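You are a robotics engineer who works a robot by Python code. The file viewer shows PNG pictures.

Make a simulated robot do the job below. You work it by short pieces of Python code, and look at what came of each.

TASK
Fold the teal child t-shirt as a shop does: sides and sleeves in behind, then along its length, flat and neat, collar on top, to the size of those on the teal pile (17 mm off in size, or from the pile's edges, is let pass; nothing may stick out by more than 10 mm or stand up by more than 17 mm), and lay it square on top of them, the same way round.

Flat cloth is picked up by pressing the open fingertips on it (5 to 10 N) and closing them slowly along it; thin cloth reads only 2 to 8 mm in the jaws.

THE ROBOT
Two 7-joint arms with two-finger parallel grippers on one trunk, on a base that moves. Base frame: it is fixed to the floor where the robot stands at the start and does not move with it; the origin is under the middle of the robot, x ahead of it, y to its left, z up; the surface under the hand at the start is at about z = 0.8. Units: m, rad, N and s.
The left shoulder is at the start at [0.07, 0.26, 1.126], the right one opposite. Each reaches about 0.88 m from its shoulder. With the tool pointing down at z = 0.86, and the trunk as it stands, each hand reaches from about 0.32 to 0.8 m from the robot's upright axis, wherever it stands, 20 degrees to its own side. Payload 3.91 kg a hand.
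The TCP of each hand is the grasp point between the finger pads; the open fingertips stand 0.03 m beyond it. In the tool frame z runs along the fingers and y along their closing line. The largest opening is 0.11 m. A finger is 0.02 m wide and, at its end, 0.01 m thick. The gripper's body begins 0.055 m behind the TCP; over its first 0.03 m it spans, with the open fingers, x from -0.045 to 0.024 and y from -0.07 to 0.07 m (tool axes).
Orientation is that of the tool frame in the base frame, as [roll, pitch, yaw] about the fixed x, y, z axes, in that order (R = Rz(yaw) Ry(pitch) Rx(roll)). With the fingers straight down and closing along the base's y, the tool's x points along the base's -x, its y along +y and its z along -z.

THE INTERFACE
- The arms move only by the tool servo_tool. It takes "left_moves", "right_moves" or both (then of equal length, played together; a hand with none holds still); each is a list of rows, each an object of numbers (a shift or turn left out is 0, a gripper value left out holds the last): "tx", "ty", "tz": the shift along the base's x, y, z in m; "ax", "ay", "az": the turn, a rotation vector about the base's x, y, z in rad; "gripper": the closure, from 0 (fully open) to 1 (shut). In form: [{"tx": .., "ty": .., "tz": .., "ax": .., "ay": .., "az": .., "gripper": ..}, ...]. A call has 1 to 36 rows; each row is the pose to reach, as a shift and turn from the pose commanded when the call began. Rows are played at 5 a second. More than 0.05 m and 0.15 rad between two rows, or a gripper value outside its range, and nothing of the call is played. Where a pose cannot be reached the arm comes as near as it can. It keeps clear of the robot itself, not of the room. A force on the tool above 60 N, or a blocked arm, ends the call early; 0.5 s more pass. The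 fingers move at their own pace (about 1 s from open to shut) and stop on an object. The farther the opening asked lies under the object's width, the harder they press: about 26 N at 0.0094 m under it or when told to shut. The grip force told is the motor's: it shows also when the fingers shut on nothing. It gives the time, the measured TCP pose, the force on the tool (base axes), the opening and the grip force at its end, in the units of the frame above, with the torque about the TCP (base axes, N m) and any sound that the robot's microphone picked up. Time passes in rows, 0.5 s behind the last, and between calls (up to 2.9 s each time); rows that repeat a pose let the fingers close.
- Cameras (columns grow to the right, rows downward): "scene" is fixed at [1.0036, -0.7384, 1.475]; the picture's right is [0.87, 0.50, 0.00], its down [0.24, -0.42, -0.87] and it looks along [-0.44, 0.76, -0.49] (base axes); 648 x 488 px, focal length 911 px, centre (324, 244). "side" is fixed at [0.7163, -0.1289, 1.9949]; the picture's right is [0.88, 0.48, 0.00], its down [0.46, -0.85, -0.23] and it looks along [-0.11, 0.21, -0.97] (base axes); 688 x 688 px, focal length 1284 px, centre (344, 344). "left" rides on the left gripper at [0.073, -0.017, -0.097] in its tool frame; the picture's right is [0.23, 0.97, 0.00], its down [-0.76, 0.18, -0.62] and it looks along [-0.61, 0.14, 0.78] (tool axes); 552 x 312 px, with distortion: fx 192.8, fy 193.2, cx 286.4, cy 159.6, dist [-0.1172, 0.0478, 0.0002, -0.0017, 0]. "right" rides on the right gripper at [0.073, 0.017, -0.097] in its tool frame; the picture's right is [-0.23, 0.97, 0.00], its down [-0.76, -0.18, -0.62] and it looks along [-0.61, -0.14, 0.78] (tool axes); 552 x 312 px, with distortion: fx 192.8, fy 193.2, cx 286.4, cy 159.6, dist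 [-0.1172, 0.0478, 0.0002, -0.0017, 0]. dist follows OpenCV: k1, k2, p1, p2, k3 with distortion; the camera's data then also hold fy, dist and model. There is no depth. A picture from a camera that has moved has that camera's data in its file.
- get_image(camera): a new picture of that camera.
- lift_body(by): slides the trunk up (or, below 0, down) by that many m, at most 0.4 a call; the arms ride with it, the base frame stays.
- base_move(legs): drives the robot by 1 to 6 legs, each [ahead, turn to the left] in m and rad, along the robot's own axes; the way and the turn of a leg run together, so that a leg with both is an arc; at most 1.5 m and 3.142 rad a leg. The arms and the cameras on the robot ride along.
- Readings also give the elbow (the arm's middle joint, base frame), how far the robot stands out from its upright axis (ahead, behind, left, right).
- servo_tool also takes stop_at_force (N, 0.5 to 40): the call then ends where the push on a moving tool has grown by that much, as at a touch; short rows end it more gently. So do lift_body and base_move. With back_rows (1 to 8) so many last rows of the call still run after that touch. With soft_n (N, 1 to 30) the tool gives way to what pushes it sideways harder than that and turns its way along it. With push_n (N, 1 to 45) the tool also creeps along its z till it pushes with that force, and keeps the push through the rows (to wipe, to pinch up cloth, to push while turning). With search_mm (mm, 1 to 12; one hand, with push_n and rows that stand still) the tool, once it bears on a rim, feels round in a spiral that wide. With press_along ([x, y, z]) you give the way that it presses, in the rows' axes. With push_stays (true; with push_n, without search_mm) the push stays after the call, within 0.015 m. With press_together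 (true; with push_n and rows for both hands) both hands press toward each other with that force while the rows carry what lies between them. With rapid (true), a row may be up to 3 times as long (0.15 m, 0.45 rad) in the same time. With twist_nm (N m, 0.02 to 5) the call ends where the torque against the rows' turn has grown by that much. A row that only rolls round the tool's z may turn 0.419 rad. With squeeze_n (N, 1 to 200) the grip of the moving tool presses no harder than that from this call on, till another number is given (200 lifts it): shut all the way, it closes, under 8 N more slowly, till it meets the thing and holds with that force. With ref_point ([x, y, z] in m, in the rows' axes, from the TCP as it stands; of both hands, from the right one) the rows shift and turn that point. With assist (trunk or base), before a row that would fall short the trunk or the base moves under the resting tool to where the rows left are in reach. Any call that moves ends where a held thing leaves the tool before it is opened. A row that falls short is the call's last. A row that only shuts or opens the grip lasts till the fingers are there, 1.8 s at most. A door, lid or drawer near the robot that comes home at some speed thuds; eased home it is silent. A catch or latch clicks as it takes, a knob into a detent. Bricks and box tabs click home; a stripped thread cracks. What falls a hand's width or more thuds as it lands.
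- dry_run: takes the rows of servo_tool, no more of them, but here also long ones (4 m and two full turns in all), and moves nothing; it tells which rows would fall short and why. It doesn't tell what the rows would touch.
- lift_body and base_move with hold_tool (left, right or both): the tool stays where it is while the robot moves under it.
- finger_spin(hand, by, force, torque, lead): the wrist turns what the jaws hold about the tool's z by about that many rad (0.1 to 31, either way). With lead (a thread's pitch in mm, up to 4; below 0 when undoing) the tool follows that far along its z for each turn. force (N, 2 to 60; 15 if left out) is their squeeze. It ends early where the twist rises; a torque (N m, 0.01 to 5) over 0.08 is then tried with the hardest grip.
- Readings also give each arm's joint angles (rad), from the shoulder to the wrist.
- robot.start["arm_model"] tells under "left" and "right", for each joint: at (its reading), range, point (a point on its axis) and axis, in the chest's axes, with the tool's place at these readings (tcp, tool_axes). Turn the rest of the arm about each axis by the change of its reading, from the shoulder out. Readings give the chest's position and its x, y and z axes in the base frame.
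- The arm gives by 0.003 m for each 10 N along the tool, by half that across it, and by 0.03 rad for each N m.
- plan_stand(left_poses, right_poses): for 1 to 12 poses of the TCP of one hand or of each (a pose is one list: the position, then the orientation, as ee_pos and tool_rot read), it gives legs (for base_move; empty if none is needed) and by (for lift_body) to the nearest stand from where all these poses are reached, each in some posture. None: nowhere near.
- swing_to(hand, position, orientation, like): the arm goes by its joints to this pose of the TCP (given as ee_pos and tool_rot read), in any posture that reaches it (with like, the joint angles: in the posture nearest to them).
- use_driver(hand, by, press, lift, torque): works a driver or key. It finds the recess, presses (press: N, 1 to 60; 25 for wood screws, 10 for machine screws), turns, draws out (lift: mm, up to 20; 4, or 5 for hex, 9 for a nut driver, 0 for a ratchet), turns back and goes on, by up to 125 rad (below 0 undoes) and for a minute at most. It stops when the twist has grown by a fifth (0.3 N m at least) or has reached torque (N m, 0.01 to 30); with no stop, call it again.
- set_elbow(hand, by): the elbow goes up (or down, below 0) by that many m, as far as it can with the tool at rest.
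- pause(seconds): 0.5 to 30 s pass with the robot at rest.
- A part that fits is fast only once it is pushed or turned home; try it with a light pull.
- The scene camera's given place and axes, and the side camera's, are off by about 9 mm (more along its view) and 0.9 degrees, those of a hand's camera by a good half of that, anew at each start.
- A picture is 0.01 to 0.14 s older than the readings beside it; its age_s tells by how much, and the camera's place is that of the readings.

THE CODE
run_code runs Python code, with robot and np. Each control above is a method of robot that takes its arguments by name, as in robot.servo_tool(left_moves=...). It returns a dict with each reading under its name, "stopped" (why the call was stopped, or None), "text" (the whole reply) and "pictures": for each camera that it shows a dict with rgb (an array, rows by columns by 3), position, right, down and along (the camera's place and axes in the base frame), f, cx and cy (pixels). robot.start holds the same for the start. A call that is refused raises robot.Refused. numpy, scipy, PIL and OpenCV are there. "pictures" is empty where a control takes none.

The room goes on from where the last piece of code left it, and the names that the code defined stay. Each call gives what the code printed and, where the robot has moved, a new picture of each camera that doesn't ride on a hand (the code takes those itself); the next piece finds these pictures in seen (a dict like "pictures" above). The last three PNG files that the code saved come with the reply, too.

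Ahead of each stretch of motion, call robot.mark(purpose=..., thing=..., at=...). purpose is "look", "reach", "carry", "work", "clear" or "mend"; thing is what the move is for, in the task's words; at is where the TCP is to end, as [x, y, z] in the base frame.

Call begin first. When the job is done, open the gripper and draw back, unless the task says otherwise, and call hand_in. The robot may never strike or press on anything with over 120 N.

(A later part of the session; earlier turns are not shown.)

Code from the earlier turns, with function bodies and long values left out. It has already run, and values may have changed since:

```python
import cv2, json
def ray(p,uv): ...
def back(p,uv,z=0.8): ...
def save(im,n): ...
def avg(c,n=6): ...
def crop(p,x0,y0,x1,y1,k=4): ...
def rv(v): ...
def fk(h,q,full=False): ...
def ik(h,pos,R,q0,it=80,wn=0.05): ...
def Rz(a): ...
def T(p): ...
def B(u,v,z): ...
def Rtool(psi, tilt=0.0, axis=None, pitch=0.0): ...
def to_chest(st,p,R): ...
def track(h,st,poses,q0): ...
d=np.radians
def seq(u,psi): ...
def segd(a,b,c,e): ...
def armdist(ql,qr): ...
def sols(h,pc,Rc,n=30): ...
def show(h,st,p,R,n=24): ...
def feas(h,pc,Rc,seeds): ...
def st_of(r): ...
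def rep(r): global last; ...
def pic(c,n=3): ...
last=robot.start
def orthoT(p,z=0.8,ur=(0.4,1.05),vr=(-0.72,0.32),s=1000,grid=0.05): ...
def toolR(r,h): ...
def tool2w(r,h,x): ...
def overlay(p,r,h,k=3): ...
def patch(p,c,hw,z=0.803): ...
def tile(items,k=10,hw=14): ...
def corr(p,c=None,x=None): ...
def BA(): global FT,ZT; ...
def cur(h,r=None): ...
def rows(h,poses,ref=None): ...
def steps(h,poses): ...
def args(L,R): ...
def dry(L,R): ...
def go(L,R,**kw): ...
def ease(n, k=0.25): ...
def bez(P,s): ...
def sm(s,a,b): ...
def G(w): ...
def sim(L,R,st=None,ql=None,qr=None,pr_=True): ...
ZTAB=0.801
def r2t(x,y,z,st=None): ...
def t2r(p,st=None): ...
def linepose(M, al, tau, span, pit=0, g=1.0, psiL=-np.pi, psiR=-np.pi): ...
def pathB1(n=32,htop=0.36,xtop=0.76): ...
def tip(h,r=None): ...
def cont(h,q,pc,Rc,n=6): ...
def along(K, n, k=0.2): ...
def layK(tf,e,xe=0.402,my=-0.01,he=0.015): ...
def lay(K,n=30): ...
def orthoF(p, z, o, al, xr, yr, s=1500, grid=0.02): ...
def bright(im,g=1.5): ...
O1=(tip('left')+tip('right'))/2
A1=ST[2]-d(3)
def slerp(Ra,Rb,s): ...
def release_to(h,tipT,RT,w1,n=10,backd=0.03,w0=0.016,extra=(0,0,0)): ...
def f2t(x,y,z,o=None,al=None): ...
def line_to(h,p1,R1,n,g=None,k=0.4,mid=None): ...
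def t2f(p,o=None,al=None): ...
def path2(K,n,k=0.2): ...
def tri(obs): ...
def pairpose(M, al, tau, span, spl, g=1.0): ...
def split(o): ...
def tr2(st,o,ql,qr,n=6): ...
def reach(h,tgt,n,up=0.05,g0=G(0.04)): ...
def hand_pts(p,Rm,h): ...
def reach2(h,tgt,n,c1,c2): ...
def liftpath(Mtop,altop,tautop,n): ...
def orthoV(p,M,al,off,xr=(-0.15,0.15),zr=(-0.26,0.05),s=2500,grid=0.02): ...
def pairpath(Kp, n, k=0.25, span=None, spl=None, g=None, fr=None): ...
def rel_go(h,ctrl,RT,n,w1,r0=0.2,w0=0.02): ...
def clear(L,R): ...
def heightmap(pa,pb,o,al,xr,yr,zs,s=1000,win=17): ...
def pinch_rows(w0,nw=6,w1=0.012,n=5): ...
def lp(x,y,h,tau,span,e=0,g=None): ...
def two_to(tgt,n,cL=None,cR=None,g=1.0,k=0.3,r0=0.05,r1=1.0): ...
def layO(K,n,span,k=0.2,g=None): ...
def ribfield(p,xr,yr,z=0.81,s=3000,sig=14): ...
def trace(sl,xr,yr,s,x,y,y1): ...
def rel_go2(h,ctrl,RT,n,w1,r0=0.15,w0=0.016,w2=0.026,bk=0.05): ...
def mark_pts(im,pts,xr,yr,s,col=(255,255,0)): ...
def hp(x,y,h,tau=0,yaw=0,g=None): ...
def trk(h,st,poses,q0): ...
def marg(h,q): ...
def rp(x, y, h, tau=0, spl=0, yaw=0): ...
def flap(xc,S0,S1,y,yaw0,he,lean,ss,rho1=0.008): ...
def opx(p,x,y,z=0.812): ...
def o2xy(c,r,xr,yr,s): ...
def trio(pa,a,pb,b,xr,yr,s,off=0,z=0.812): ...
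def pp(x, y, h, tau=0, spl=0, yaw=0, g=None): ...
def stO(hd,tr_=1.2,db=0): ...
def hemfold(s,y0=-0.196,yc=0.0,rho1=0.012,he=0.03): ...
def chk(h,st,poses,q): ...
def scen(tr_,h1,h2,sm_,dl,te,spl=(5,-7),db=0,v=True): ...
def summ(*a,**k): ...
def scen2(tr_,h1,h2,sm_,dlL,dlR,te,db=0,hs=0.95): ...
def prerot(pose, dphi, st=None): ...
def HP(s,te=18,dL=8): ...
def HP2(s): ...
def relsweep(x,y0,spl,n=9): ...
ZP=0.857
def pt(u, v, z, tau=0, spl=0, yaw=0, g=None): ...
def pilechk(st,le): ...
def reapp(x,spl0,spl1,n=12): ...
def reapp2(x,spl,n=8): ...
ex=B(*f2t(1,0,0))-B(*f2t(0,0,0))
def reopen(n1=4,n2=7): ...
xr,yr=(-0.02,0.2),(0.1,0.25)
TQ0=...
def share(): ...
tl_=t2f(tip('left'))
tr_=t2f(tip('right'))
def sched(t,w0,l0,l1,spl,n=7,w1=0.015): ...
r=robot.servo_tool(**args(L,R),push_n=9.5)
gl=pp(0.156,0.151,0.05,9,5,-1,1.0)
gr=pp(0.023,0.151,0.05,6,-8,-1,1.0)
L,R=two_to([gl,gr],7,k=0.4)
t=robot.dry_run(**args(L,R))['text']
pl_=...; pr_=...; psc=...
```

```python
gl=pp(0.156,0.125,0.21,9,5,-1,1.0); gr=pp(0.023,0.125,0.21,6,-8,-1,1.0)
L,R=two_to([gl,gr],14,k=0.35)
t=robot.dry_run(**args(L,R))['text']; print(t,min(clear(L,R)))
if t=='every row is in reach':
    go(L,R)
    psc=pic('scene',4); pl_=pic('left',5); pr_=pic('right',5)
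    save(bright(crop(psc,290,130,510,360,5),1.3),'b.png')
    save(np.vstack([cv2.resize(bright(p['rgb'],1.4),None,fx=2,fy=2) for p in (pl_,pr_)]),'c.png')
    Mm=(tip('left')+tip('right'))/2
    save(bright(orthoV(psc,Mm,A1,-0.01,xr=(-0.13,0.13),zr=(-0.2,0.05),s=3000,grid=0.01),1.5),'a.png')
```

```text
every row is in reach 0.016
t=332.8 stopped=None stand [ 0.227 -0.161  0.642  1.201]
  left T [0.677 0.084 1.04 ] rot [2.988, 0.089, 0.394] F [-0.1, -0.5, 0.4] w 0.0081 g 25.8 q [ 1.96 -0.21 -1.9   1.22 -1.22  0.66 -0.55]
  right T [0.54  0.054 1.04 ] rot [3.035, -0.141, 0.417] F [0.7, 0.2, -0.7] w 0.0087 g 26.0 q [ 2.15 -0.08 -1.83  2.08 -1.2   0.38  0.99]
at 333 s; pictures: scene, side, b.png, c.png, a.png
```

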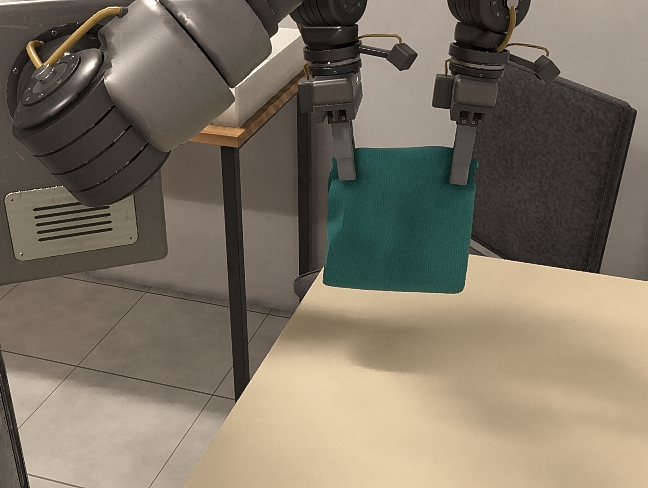

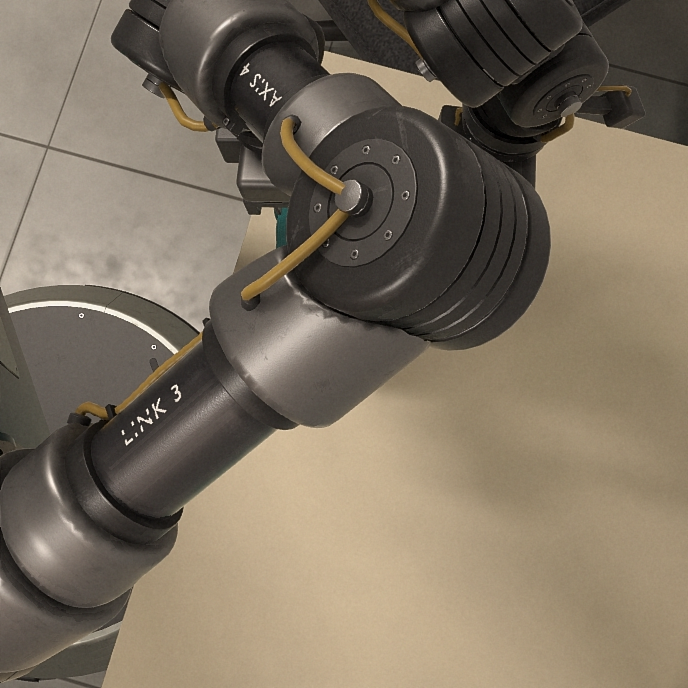

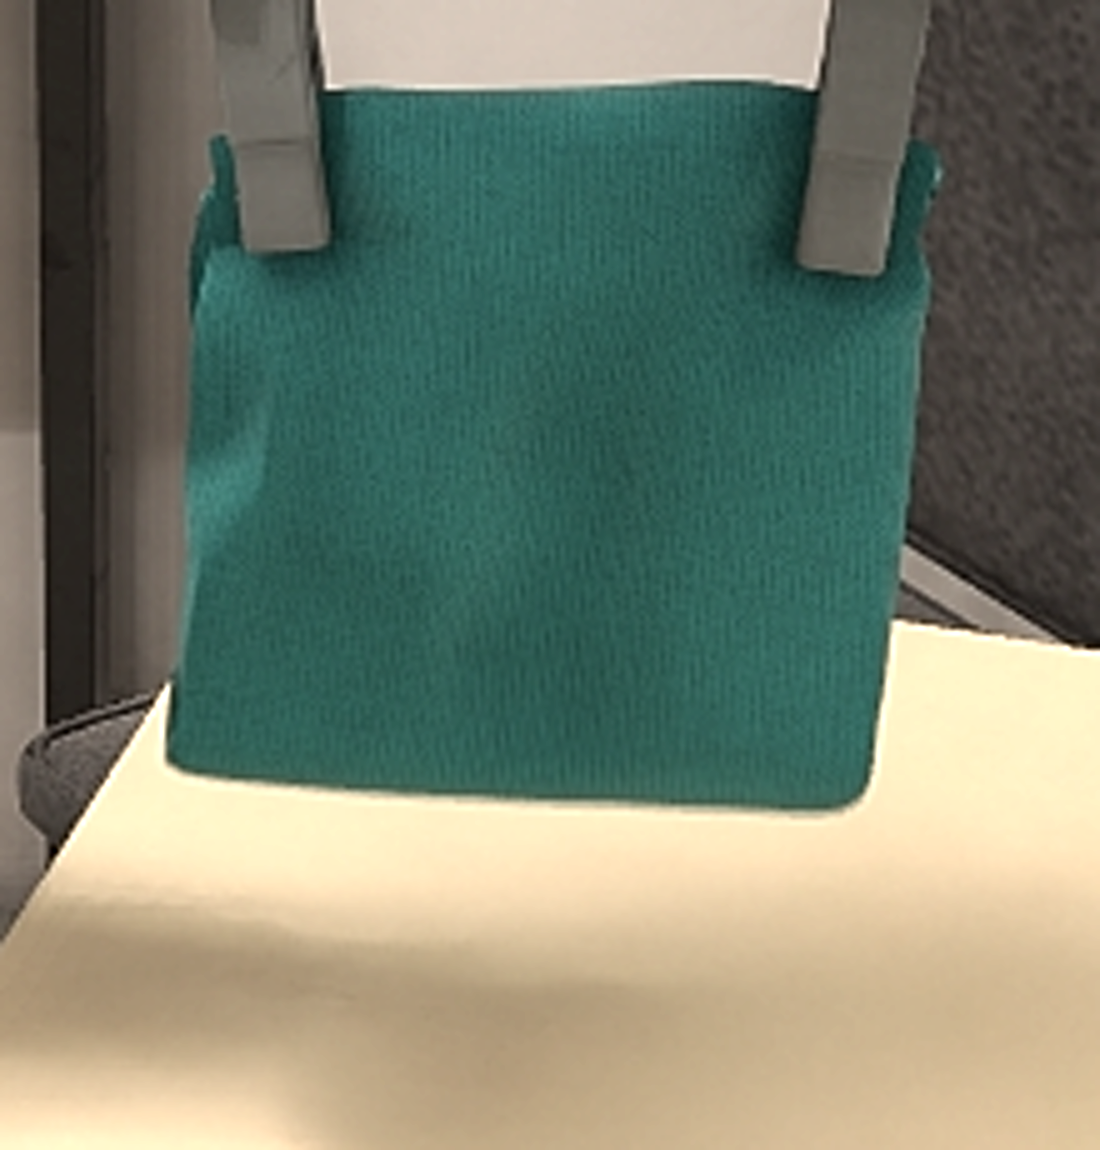

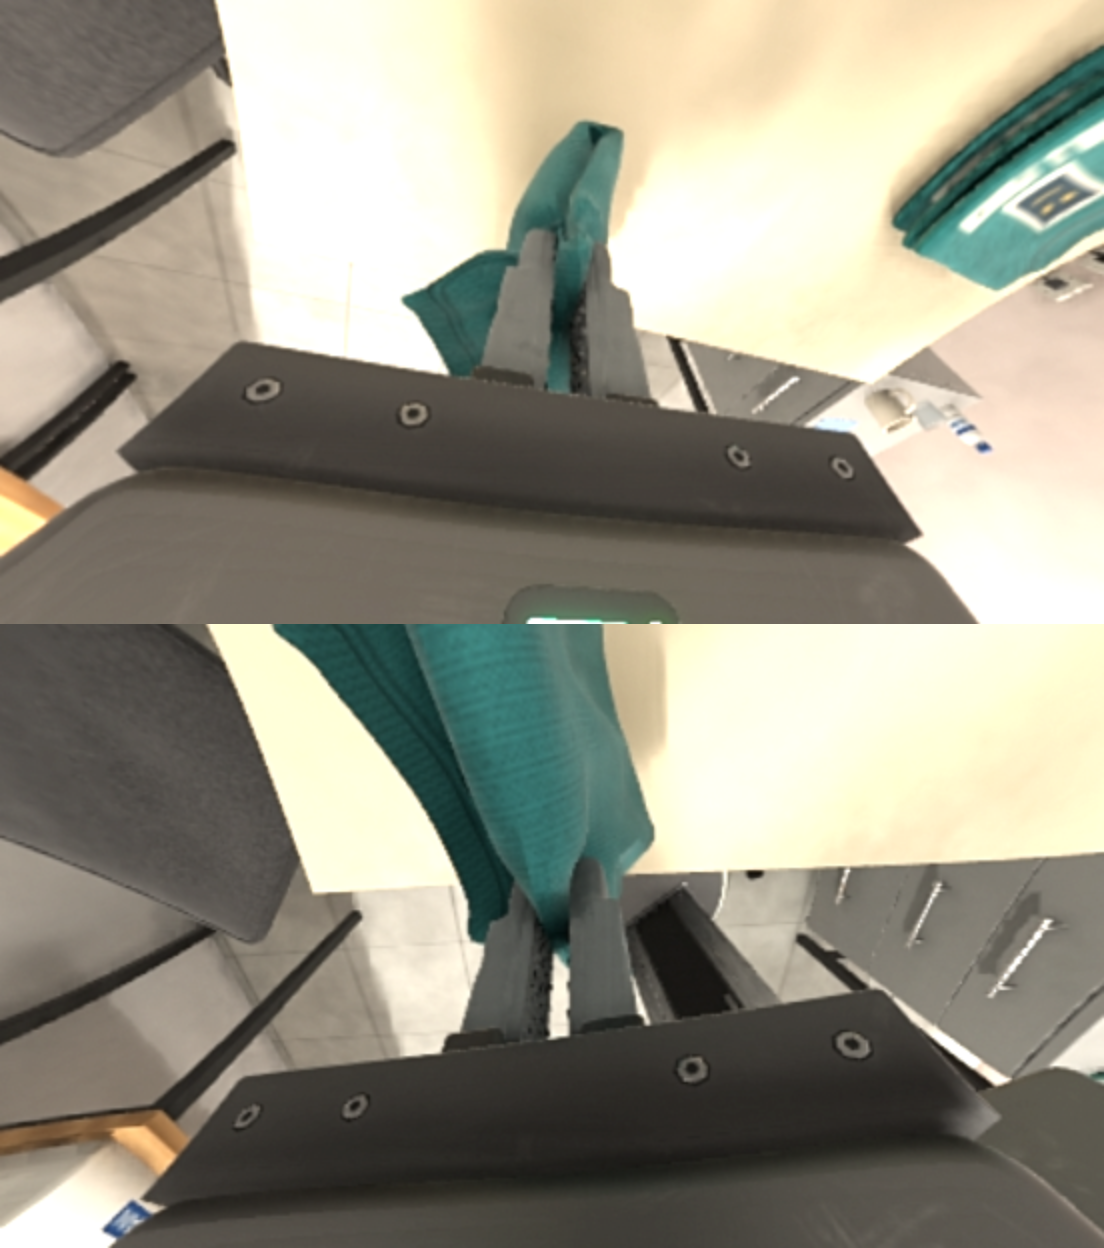

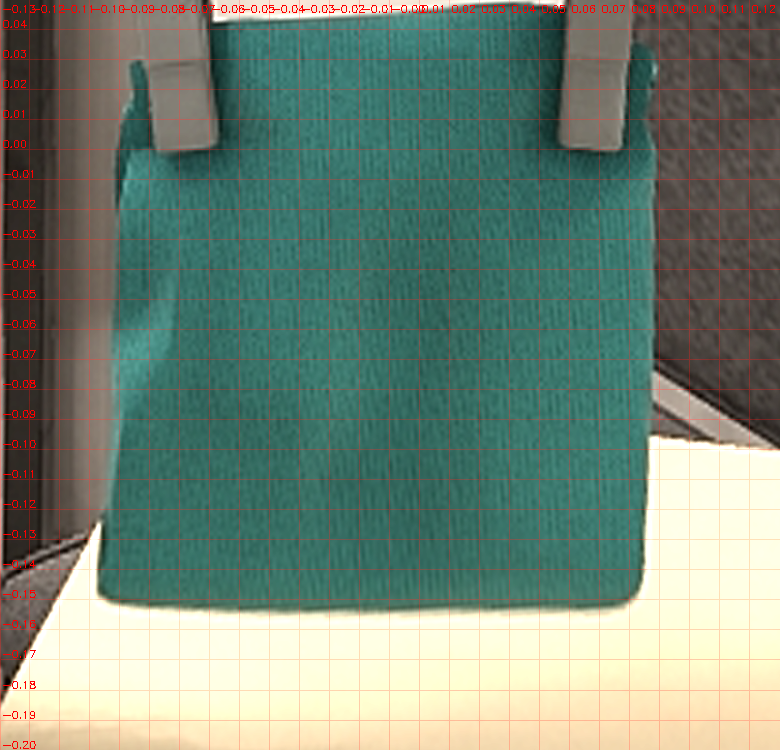

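```python
S2=(0.35,-0.25,d(-37),1.2); S1=st_of(last)
def xfer(pose,Sa,Sb):
    # pose given in the table frame for stand Sa -> same robot-frame pose at stand Sb
    Q=Rz(Sb[2]-Sa[2]); return (np.array([Sb[0],Sb[1],0])+Q@(pose[0]-np.array([Sa[0],Sa[1],0])),Q@pose[1],pose[2])
aL=pt(0.853,-0.345,1.045,-14,3,1,1.0); aR=pt(0.720,-0.347,1.045,-14,-10,1,1.0)
gl=xfer(aL,S2,S1); gr=xfer(aR,S2,S1)
def pair_to(gl,gr,n,k=0.3,arc=(0,0,0)):
    (pl0,Rl0),(pr0,Rr0)=cur('left'),cur('right'); tl0,tr0=tip('left'),tip('right'); tl1,tr1=gl[0]+gl[1][:,2]*0.03,gr[0]+gr[1][:,2]*0.03
    M0,M1=(tl0+tr0)/2,(tl1+tr1)/2; e0,e1=tl0-tr0,tl1-tr1; da=(np.arctan2(e1[1],e1[0])-np.arctan2(e0[1],e0[0])+np.pi)%(2*np.pi)-np.pi; e1b=Rz(-da)@e1
    L=[];R=[]
    for s in ease(n,k):
        M=M0+(M1-M0)*s+np.array(arc)*4*s*(1-s); Q=Rz(da*s); e=Q@(e0+(e1b-e0)*s)
        Rl=Q@slerp(Rl0,Rz(-da)@gl[1],s); Rr=Q@slerp(Rr0,Rz(-da)@gr[1],s)
        L.append((M+e/2-Rl[:,2]*0.03,Rl,gl[2])); R.append((M-e/2-Rr[:,2]*0.03,Rr,gr[2]))
    return L,R
L,R=pair_to(gl,gr,16,0.35)
print(gl[0],gr[0],steps('left',L),steps('right',R),min(clear(L,R)),robot.dry_run(**args(L,R))['text']); a,b=sim(L,R)
dx,dy=S2[0]-S1[0],S2[1]-S1[1]; hd=np.arctan2(dy,dx); legs=[[0.0,float(hd-S1[2]-(S2[2]-hd)*0.5)],[float(np.hypot(dx,dy)),float((S2[2]-hd)*1.0)]]; print(legs,np.degrees(hd))
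```

```text
[0.466 0.295 1.074] [0.429 0.161 1.074] (np.float64(0.026391680446917025), 0.10292803654232505) (np.float64(0.013845515200083489), 0.10203284524649087) 0.016 every row is in reach
Lerr 0.0 Rerr 0.0 armdist 0.13 q end [ 2.25  0.34 -2.19  1.89 -1.25  0.66  0.46] [ 2.09 -0.15 -1.67  1.88 -0.96  0.28 -0.04]
[[0.0, -1.2616783389991797], [0.15181778328002854, -0.0176119908289466]] -35.99090725667825
at 333 s; pictures: scene, side
```

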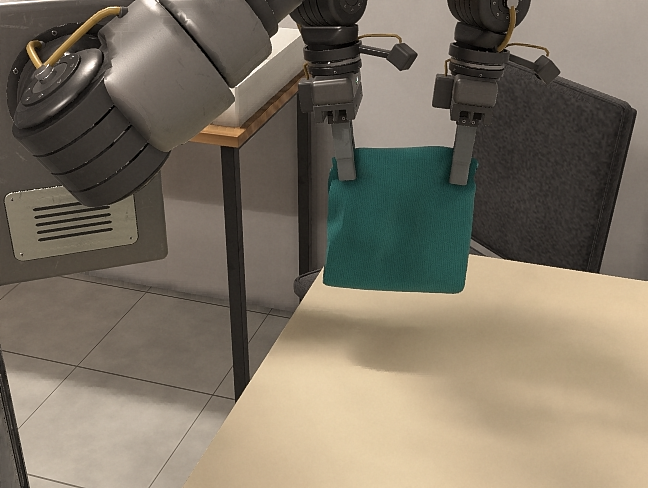

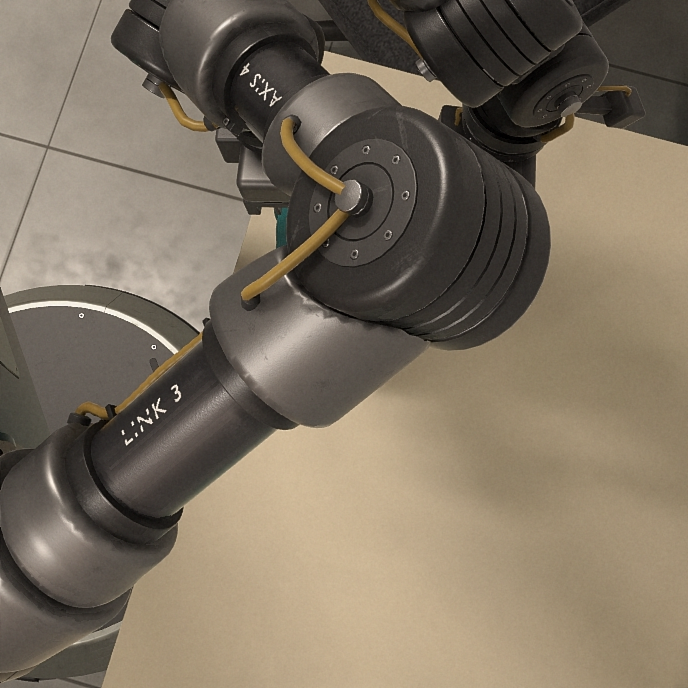

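```python
import inspect
print(legs)
print(len(L),len(R))
print(tip('left'),tip('right'))
print(robot.dry_run(**args(L,R))['text'])
```

```text
[[0.0, -1.2616783389991797], [0.15181778328002854, -0.0176119908289466]]
16 16
[0.675 0.079 1.011] [0.545 0.052 1.01 ]
every row is in reach
at 333 s; pictures: scene, side
```

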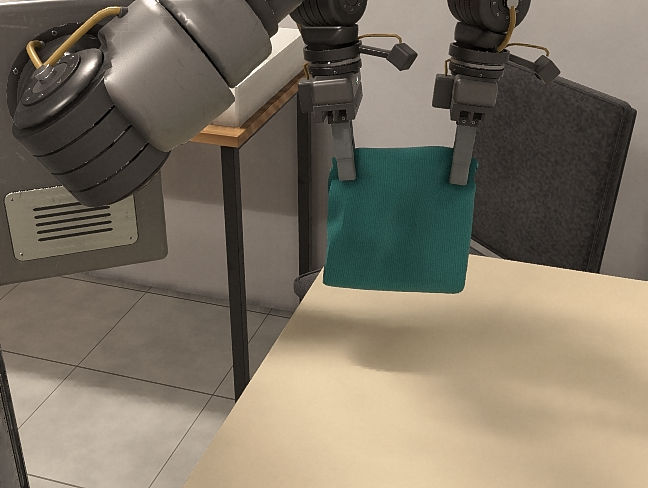

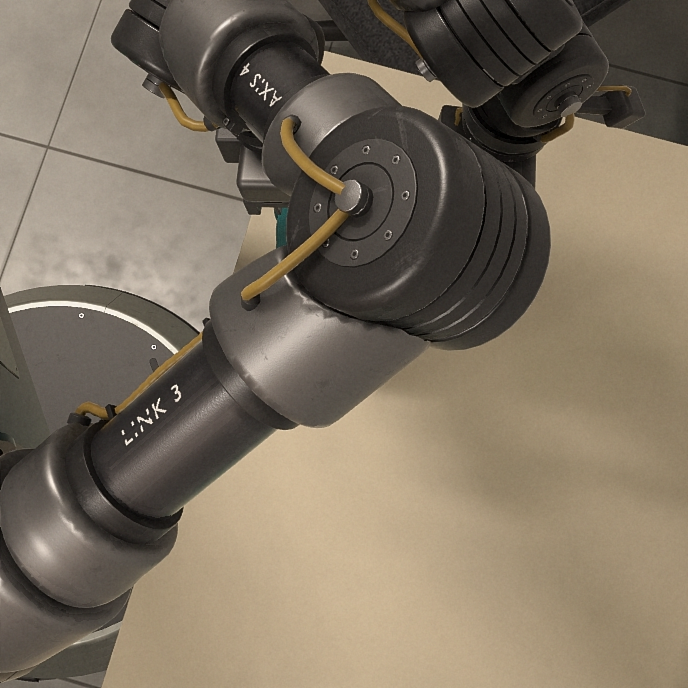

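```python
robot.mark(purpose='carry',thing='folded teal t-shirt to the pile',at=B(0.853,-0.345,1.07).tolist())
r=go(L,R)
if r['stopped'] is None:
    r=robot.base_move(legs=legs); rep(r); print(r['text'][:600])
print(tip('left'),tip('right'))
pl=pic('left');pr=pic('right')
save(np.vstack([cv2.resize(pl['rgb'],None,fx=2,fy=2,interpolation=cv2.INTER_CUBIC),cv2.resize(pr['rgb'],None,fx=2,fy=2,interpolation=cv2.INTER_CUBIC)]),'a.png')
```

```text
t=337.0 stopped=None stand [ 0.227 -0.161  0.642  1.2  ]
  left T [0.466 0.296 1.074] rot [-2.897, 0.047, 1.524] F [0.2, -0.6, 0.3] w 0.0078 g 24.6 q [ 2.25  0.32 -2.2   1.89 -1.24  0.66  0.47]
  right T [0.429 0.161 1.073] rot [-2.894, -0.173, 1.48] F [0.9, -0.5, -1.2] w 0.0084 g 26.1 q [ 2.11 -0.13 -1.7   1.91 -0.91  0.28 -0.02]
t=342.1 stopped=None stand [ 0.345 -0.245 -0.638  1.2  ]
  left T [ 0.849 -0.351  1.073] rot [-2.897, 0.051, 0.243] F [-0.3, -0.5, 0.0] w 0.0073 g 24.0 q [ 2.25  0.32 -2.19  1.88 -1.24  0.66  0.47]
  right T [ 0.709 -0.354  1.073] rot [-2.892, -0.171, 0.19] F [0.0, -1.2, -1.3] w 0.0081 g 25.9 q [ 2.11 -0.13 -1.7   1.91 -0.91  0.28 -0.02]
clock: 342.1
left_ee_pos: [0.9038, -0.1623, 1.0727]
left_tool_rot: [-2.897, 0.051, 0.243]
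left_ft_force: [-0.3, -0.5, 0.0]
left_torque: [0.08, -0.04, 0.08]
left_width: 0.0073
left_grip_force: 24.0
left_joint angles: [2.251, 0.323, -2.194, 1.885, -1.239, 0.665, 0.469]
left_elbow: [0.87, 0.007, 1.417]
right_ee_pos: [0.7679, -0.195, 1.0726]
right_tool_rot: [-2.892, -0.171, 0.19]
right_ft_force: [0.0, -1.2, -1.3]
right_torque: [0.18, -0.04, 0.09]
right_width: 0.0081
right_grip_force: 25.9
right_joint angles: [2.114, -0.131, -1.702, 1.909, -0.913, 0.278, -0.021]
right_elbow: [0.67, -0.49, 1.388]
tr
[ 0.847 -0.344  1.044] [ 0.714 -0.347  1.044]
at 343 s; pictures: scene, side, a.png
```

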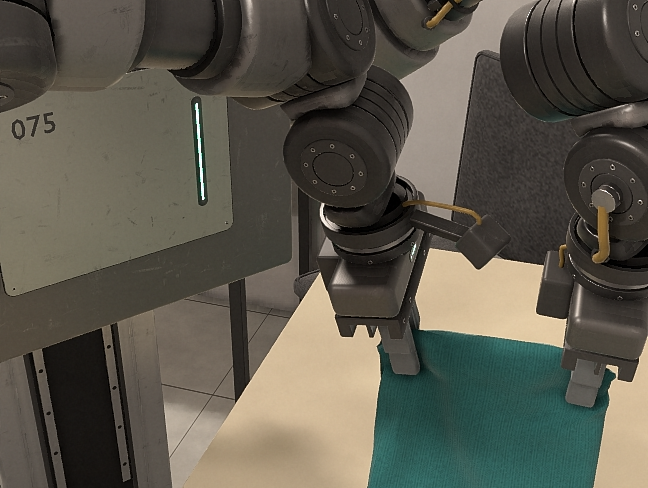

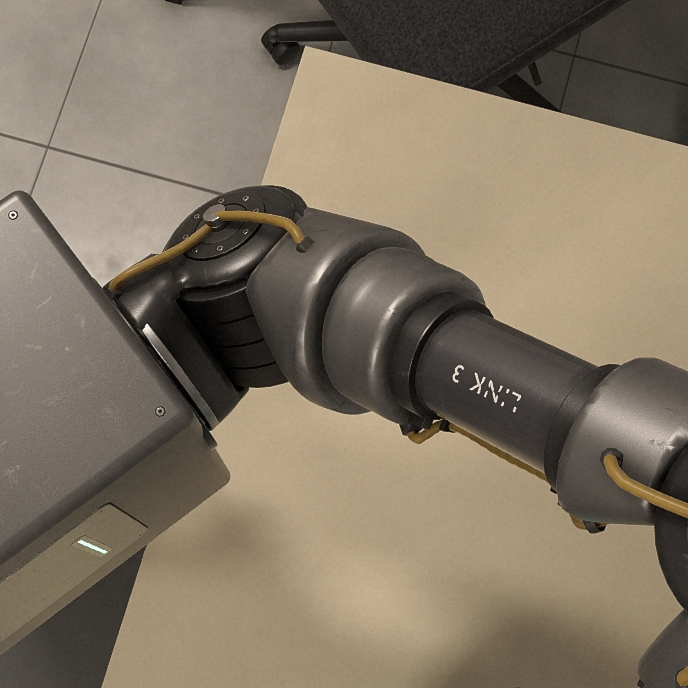

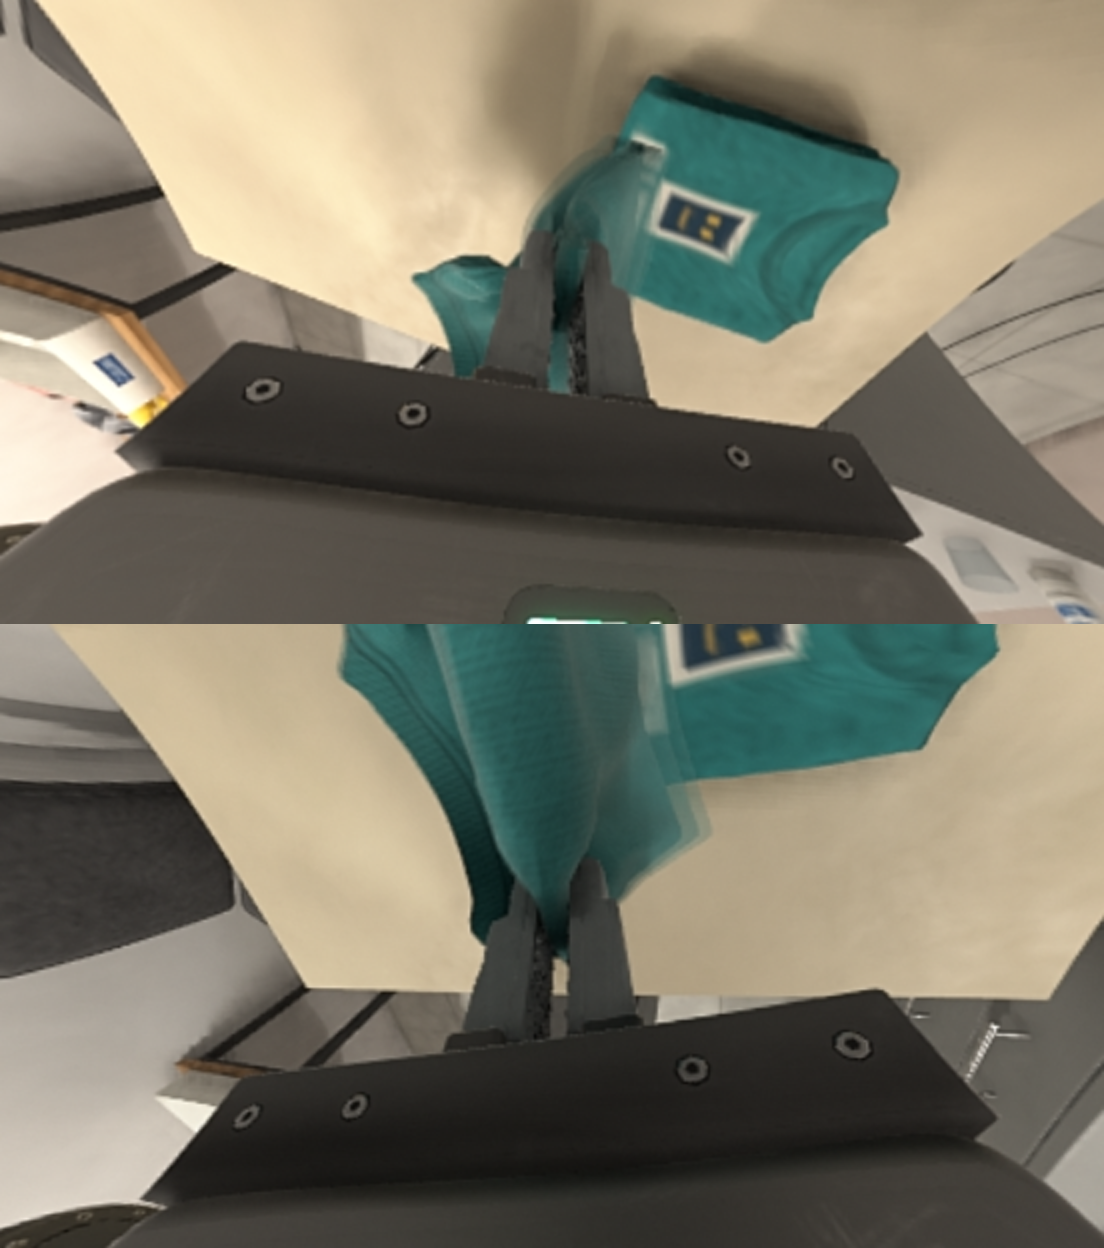

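```python
print(last['clock'])
pl=pic('left');pr=pic('right')
save(np.vstack([cv2.resize(pl['rgb'],None,fx=2,fy=2,interpolation=cv2.INTER_CUBIC),cv2.resize(pr['rgb'],None,fx=2,fy=2,interpolation=cv2.INTER_CUBIC)]),'a.png')
o1=orthoF(pl,ZP,(0,0),0,(0.66,0.94),(-0.60,-0.28),2000,0.02); o2=orthoF(pr,ZP,(0,0),0,(0.66,0.94),(-0.60,-0.28),2000,0.02)
save(np.hstack([o1,o2]),'b.png')
```

```text
342.1
at 344 s; pictures: a.png, b.png
```

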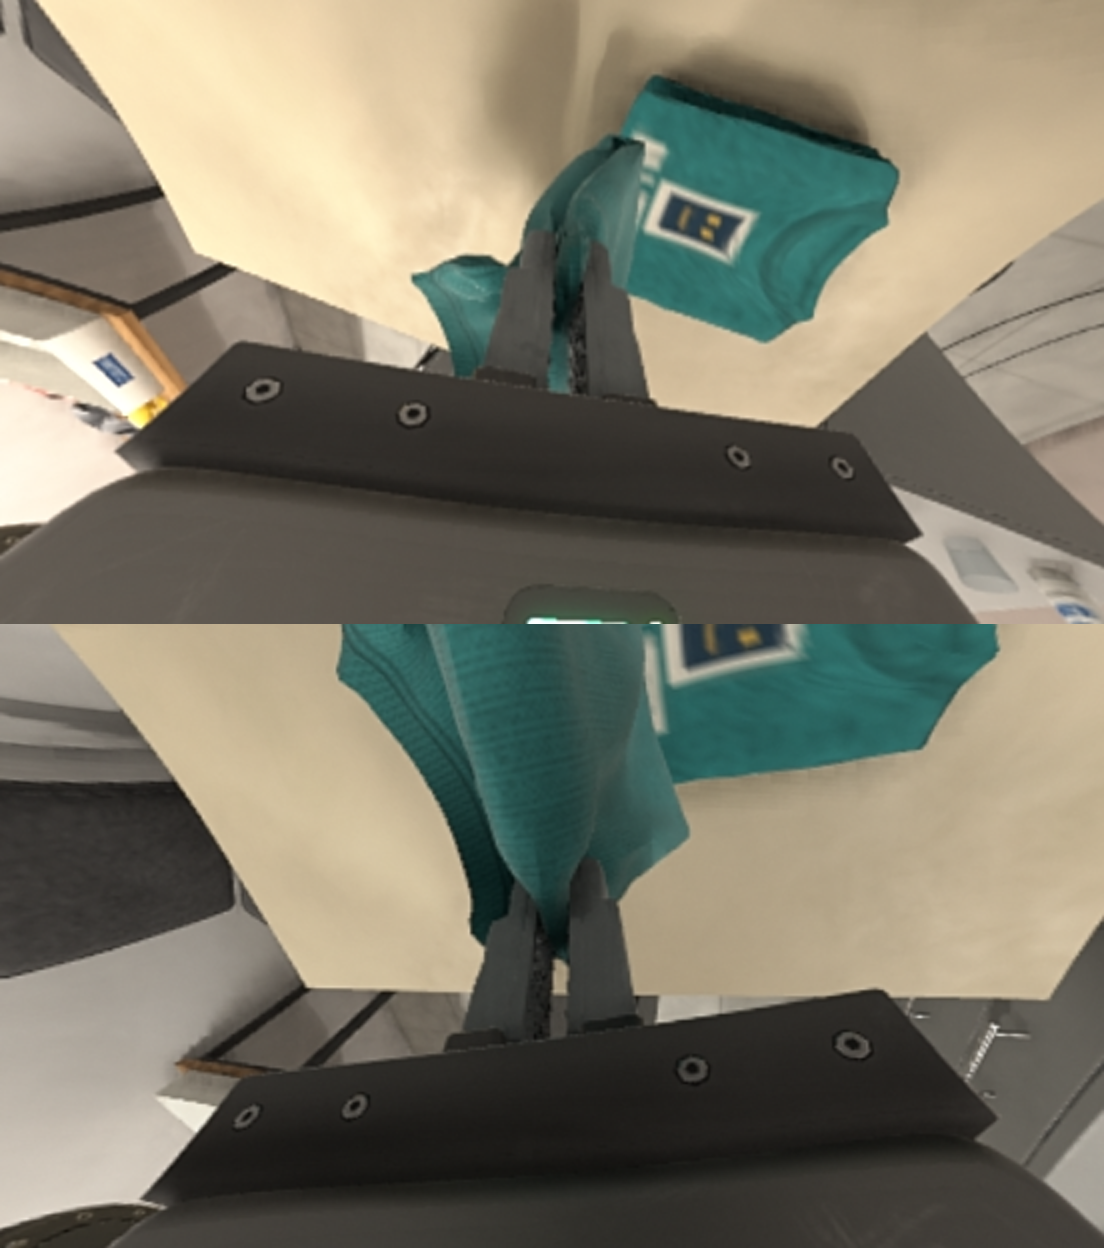

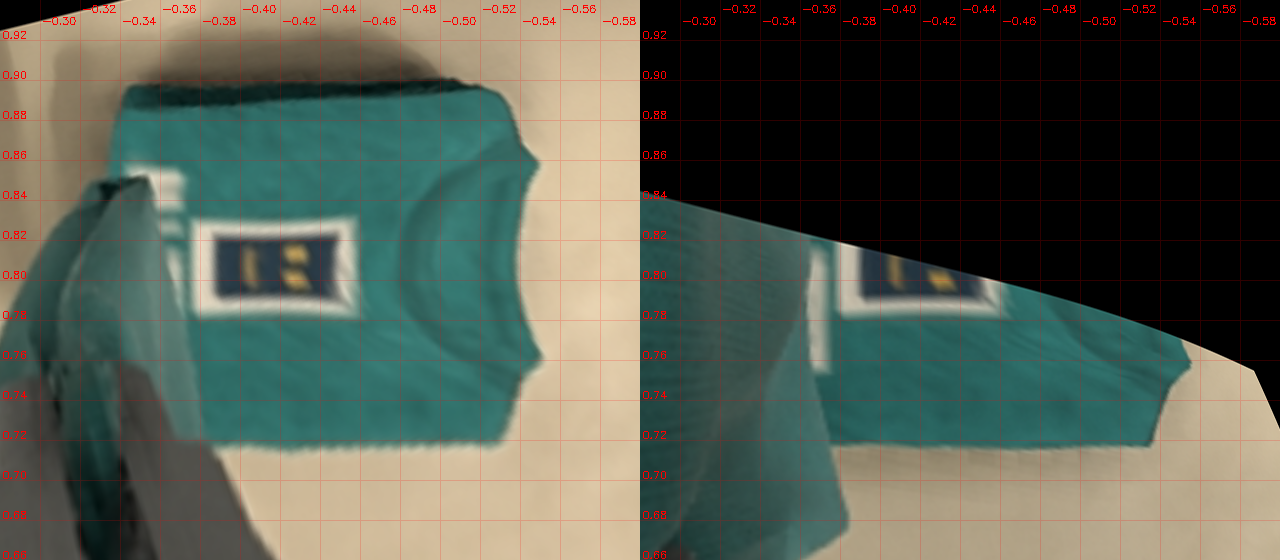

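```python
def bk(p,uv,z): return T(back(corr(p),np.array([uv],float),z)[0])
print('pile near shoulder',tri([(pl,np.array([[766/2-.25,341/2-.25]])),(pr,np.array([[923/2-.25,(748-624)/2-.25]]))]))
print('pile near collar tip',tri([(pl,np.array([[812/2-.25,319/2-.25]])),(pr,np.array([[998/2-.25,(648-624)/2-.25]]))]))
print('print corner',tri([(pl,np.array([[646/2-.25,231/2-.25]])),(pr,np.array([[670/2-.25,(688-624)/2-.25]]))]))
for z in (0.89,0.90,0.91):
    print(z,'far corner',bk(pl,(643/2,145/2),z).round(3),bk(pl,(612/2,137/2),z).round(3),'near corner R',bk(pr,(689/2,209/2),z).round(3),'near L',bk(pl,(628/2,288/2),z).round(3))
print('near corner tri',tri([(pl,np.array([[628/2,288/2]])),(pr,np.array([[689/2,209/2]]))]))
save(np.hstack([cv2.resize(pl['rgb'][40:200,190:370],None,fx=5,fy=5,interpolation=cv2.INTER_CUBIC),cv2.resize(pr['rgb'][20:180,200:380],None,fx=5,fy=5,interpolation=cv2.INTER_CUBIC)]),'a.png')
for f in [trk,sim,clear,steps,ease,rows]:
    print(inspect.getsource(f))
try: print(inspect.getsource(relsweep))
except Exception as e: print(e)
```

```text
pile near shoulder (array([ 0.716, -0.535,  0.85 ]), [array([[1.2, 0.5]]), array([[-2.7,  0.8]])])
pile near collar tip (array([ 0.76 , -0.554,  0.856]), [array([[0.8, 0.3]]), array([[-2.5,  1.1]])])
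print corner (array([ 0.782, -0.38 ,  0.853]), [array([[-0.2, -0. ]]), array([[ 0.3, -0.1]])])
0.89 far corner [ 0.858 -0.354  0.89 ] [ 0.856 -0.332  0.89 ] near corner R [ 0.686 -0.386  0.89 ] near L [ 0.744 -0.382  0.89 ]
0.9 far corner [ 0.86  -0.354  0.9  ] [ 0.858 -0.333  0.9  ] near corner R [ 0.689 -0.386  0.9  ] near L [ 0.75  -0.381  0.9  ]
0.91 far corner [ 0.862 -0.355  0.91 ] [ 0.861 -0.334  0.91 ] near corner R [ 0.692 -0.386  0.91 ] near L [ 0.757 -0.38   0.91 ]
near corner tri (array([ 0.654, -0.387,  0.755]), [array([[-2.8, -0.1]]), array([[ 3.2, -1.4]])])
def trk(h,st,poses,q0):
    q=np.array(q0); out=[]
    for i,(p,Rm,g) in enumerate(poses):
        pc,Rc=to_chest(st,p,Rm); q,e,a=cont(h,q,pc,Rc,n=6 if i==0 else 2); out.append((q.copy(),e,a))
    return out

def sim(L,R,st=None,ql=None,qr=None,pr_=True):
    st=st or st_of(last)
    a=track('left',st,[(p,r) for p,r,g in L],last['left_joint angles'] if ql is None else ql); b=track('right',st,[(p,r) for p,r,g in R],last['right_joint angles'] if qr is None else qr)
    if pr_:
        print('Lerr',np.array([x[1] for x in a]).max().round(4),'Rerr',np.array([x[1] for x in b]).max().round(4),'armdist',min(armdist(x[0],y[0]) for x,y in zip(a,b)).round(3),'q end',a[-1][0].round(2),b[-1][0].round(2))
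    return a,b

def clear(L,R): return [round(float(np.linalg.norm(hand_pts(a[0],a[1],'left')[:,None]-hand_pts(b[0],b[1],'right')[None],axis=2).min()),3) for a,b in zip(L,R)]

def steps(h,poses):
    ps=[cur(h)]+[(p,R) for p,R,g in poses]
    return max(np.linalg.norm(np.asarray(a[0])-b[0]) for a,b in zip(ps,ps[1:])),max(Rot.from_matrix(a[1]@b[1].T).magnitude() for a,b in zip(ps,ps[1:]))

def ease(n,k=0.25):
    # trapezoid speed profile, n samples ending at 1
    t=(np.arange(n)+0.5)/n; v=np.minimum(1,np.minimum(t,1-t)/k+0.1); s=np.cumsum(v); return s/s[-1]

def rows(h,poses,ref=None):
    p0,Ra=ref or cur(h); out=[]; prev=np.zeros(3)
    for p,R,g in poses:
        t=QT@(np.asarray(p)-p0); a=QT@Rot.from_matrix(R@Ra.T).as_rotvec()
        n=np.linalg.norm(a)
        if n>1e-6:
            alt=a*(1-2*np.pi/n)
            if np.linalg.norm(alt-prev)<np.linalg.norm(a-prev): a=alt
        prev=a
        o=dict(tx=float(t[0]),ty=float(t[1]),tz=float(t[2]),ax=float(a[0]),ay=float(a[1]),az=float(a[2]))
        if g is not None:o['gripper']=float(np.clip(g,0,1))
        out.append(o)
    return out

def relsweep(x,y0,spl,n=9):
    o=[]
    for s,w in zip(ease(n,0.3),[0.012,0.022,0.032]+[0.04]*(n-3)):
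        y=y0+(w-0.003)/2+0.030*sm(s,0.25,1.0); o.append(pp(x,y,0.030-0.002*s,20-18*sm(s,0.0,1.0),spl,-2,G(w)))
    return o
at 344 s; pictures: a.png
```

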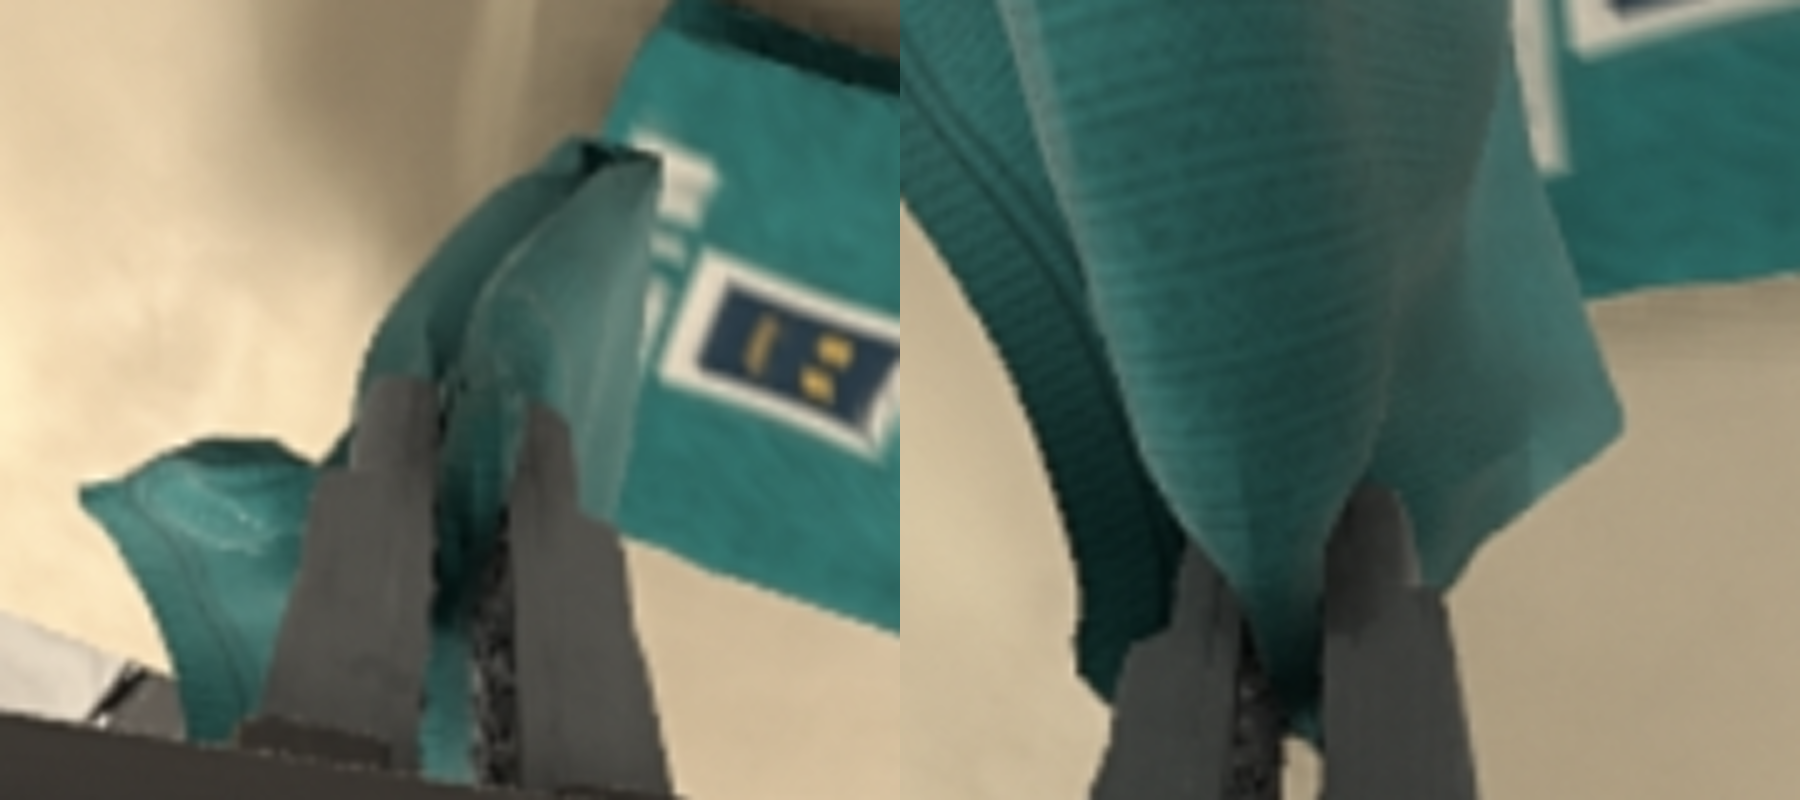

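```python
ims=[]
for i in range(4):
    a=pic('left',1); b=pic('right',1); ims.append(np.vstack([cv2.resize(a['rgb'][40:200,190:370],None,fx=2.4,fy=2.4),cv2.resize(b['rgb'][20:180,200:380],None,fx=2.4,fy=2.4)]))
save(np.hstack(ims),'a.png')
for h in ('left','right'):
    p,Rm=cur(h); print(h,Rm.round(3).tolist(), hand_pts(p,Rm,h)[:,0].max().round(3))
for spl in (0,1,3):
    for tau in (-14,-22,0):
        a=pt(0.875,-0.47,ZP+0.03,tau,spl,1.5); b=pt(0.742,-0.47,ZP+0.03,tau,-10,1.5)
        print(spl,tau,hand_pts(a[0],a[1],'left')[:,0].max().round(3),clear([a],[b]))
```

```text
left [[0.998, 0.015, -0.056], [0.028, -0.97, 0.241], [-0.051, -0.242, -0.969]] 0.955
right [[0.985, 0.018, 0.171], [-0.024, -0.97, 0.243], [0.17, -0.243, -0.955]] 0.792
0 -14 0.976 [0.008]
0 -22 0.977 [0.008]
0 0 0.975 [0.008]
1 -14 0.979 [0.011]
1 -22 0.979 [0.011]
1 0 0.978 [0.011]
3 -14 0.984 [0.016]
3 -22 0.984 [0.016]
3 0 0.983 [0.016]
at 344 s; pictures: a.png
```

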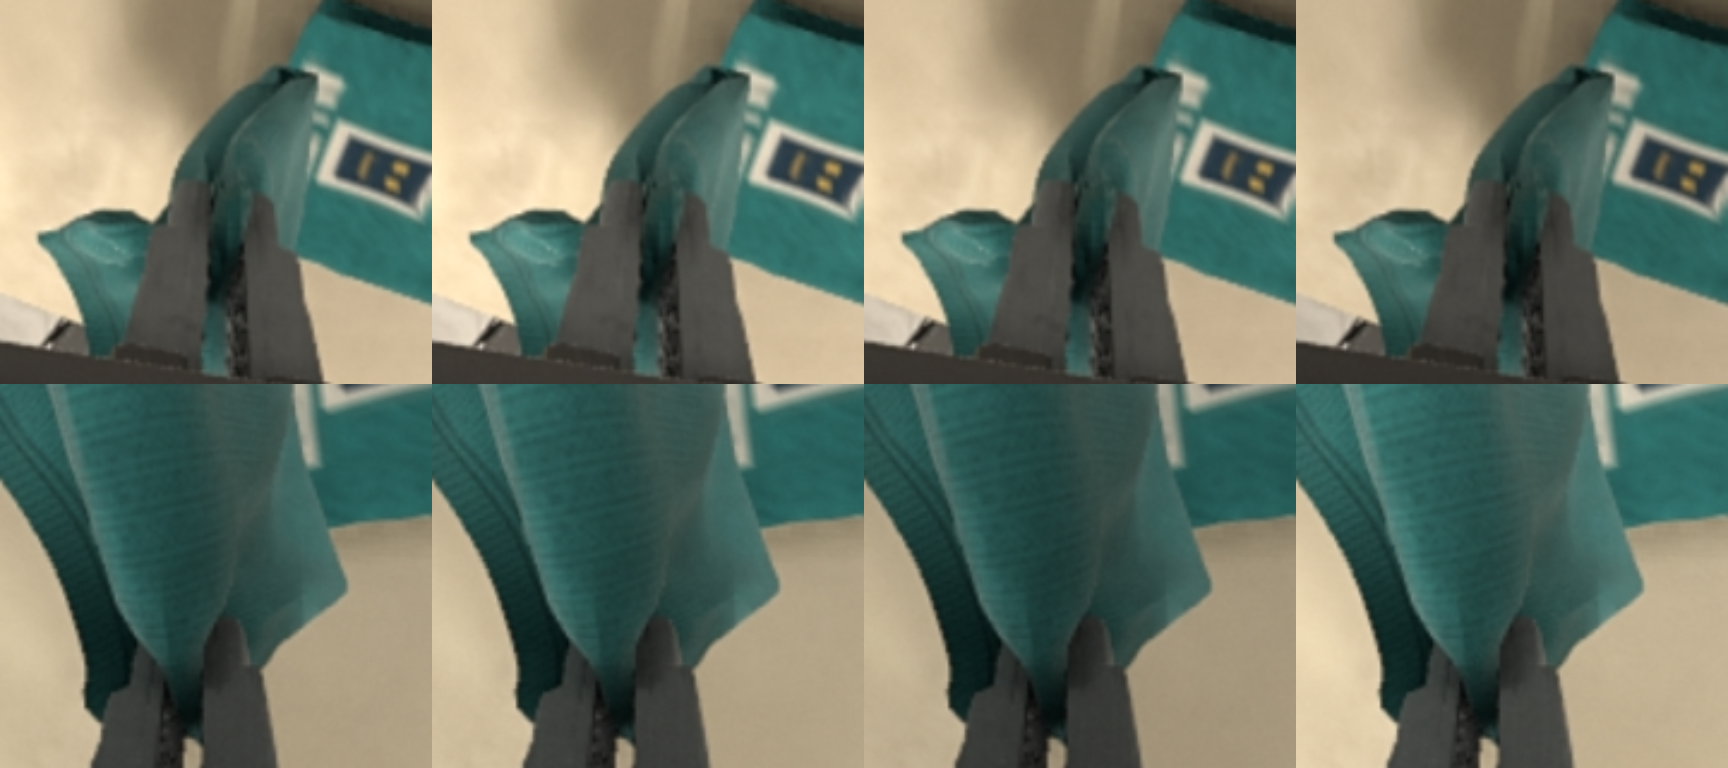

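```python
from scipy.interpolate import CubicSpline
tl,tr=tip('left'),tip('right'); M0=(tl+tr)/2; span=np.linalg.norm(tl-tr); print(M0,span)
K=np.array([M0,[0.800,-0.312,1.030],[0.807,-0.300,1.003],[0.807,-0.315,0.983],[0.807,-0.365,0.962],[0.807,-0.415,0.928],[0.807,-0.455,0.893]])
s_=np.r_[0,np.cumsum(np.linalg.norm(np.diff(K,axis=0),axis=1))]; cs=CubicSpline(s_,K,bc_type='natural'); print(s_[-1])
n=22; L=[];R=[]
(pl0,Rl0),(pr0,Rr0)=cur('left'),cur('right')
gl=pt(0,0,0,-22,3,1.5); gr=pt(0,0,0,-22,-10,1.5)
e0=tl-tr; e1=span*np.array([np.cos(d(1.5)),np.sin(d(1.5)),0])
for s in ease(n,0.2):
    M=cs(s*s_[-1]); a=sm(s,0.25,0.9); e=e0+(e1-e0)*sm(s,0,0.4)
    Rl=slerp(Rl0,gl[1],a); Rr=slerp(Rr0,gr[1],a)
    L.append((M+e/2-Rl[:,2]*0.03,Rl,None)); R.append((M-e/2-Rr[:,2]*0.03,Rr,None))
print(np.array([l[0]+l[1][:,2]*0.03 for l in L]).round(3))
print(steps('left',L),steps('right',R),min(clear(L,R)),max(hand_pts(l[0],l[1],'left')[:,0].max() for l in L))
a,b=sim(L,R); print(robot.dry_run(**args(L,R))['text'])
print(np.array([x[0] for x in a])[::4].round(2))
st=st_of(last)
print([r2t(*(fk('left',y[0],True)[2][3]+[0,0,st[3]]),st=st).round(3) for y in a[::4]])
```

```text
[ 0.78  -0.345  1.044] 0.13296217928524667
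0.2643213254375699
[[ 0.848 -0.341  1.043]
 [ 0.852 -0.336  1.042]
 [ 0.857 -0.328  1.04 ]
 [ 0.863 -0.317  1.035]
 [ 0.868 -0.307  1.026]
 [ 0.872 -0.299  1.013]
 [ 0.874 -0.299  1.   ]
 [ 0.874 -0.307  0.988]
 [ 0.873 -0.319  0.979]
 [ 0.873 -0.333  0.973]
 [ 0.873 -0.346  0.968]
 [ 0.873 -0.359  0.964]
 [ 0.874 -0.372  0.958]
 [ 0.874 -0.385  0.95 ]
 [ 0.874 -0.396  0.942]
 [ 0.873 -0.408  0.933]
 [ 0.873 -0.419  0.923]
 [ 0.873 -0.43   0.914]
 [ 0.873 -0.439  0.906]
 [ 0.873 -0.446  0.899]
 [ 0.873 -0.451  0.895]
 [ 0.873 -0.453  0.893]]
(np.float64(0.01536276282538906), 0.017488865404693774) (np.float64(0.015399473274926254), 0.017269538956532507) 0.016 0.982887140364838
Lerr 0.0 Rerr 0.0 armdist 0.14 q end [ 1.81 -0.1  -2.36  1.12 -1.32  0.71  0.17] [ 1.6   0.14 -1.75  1.77 -0.98  0.06 -0.56]
every row is in reach
[[ 2.24  0.32 -2.2   1.87 -1.25  0.66  0.45]
 [ 2.22  0.42 -2.22  1.92 -1.27  0.59  0.4 ]
 [ 2.1   0.39 -2.21  1.86 -1.26  0.51  0.41]
 [ 2.02  0.2  -2.25  1.63 -1.27  0.59  0.35]
 [ 1.91  0.01 -2.32  1.36 -1.3   0.66  0.26]
 [ 1.81 -0.1  -2.36  1.14 -1.32  0.7   0.18]]
[array([ 0.853, -0.177,  1.415]), array([ 0.871, -0.147,  1.401]), array([ 0.885, -0.171,  1.364]), array([ 0.865, -0.244,  1.344]), array([ 0.838, -0.308,  1.305]), array([ 0.818, -0.344,  1.269])]
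at 344 s; pictures: scene, side
```

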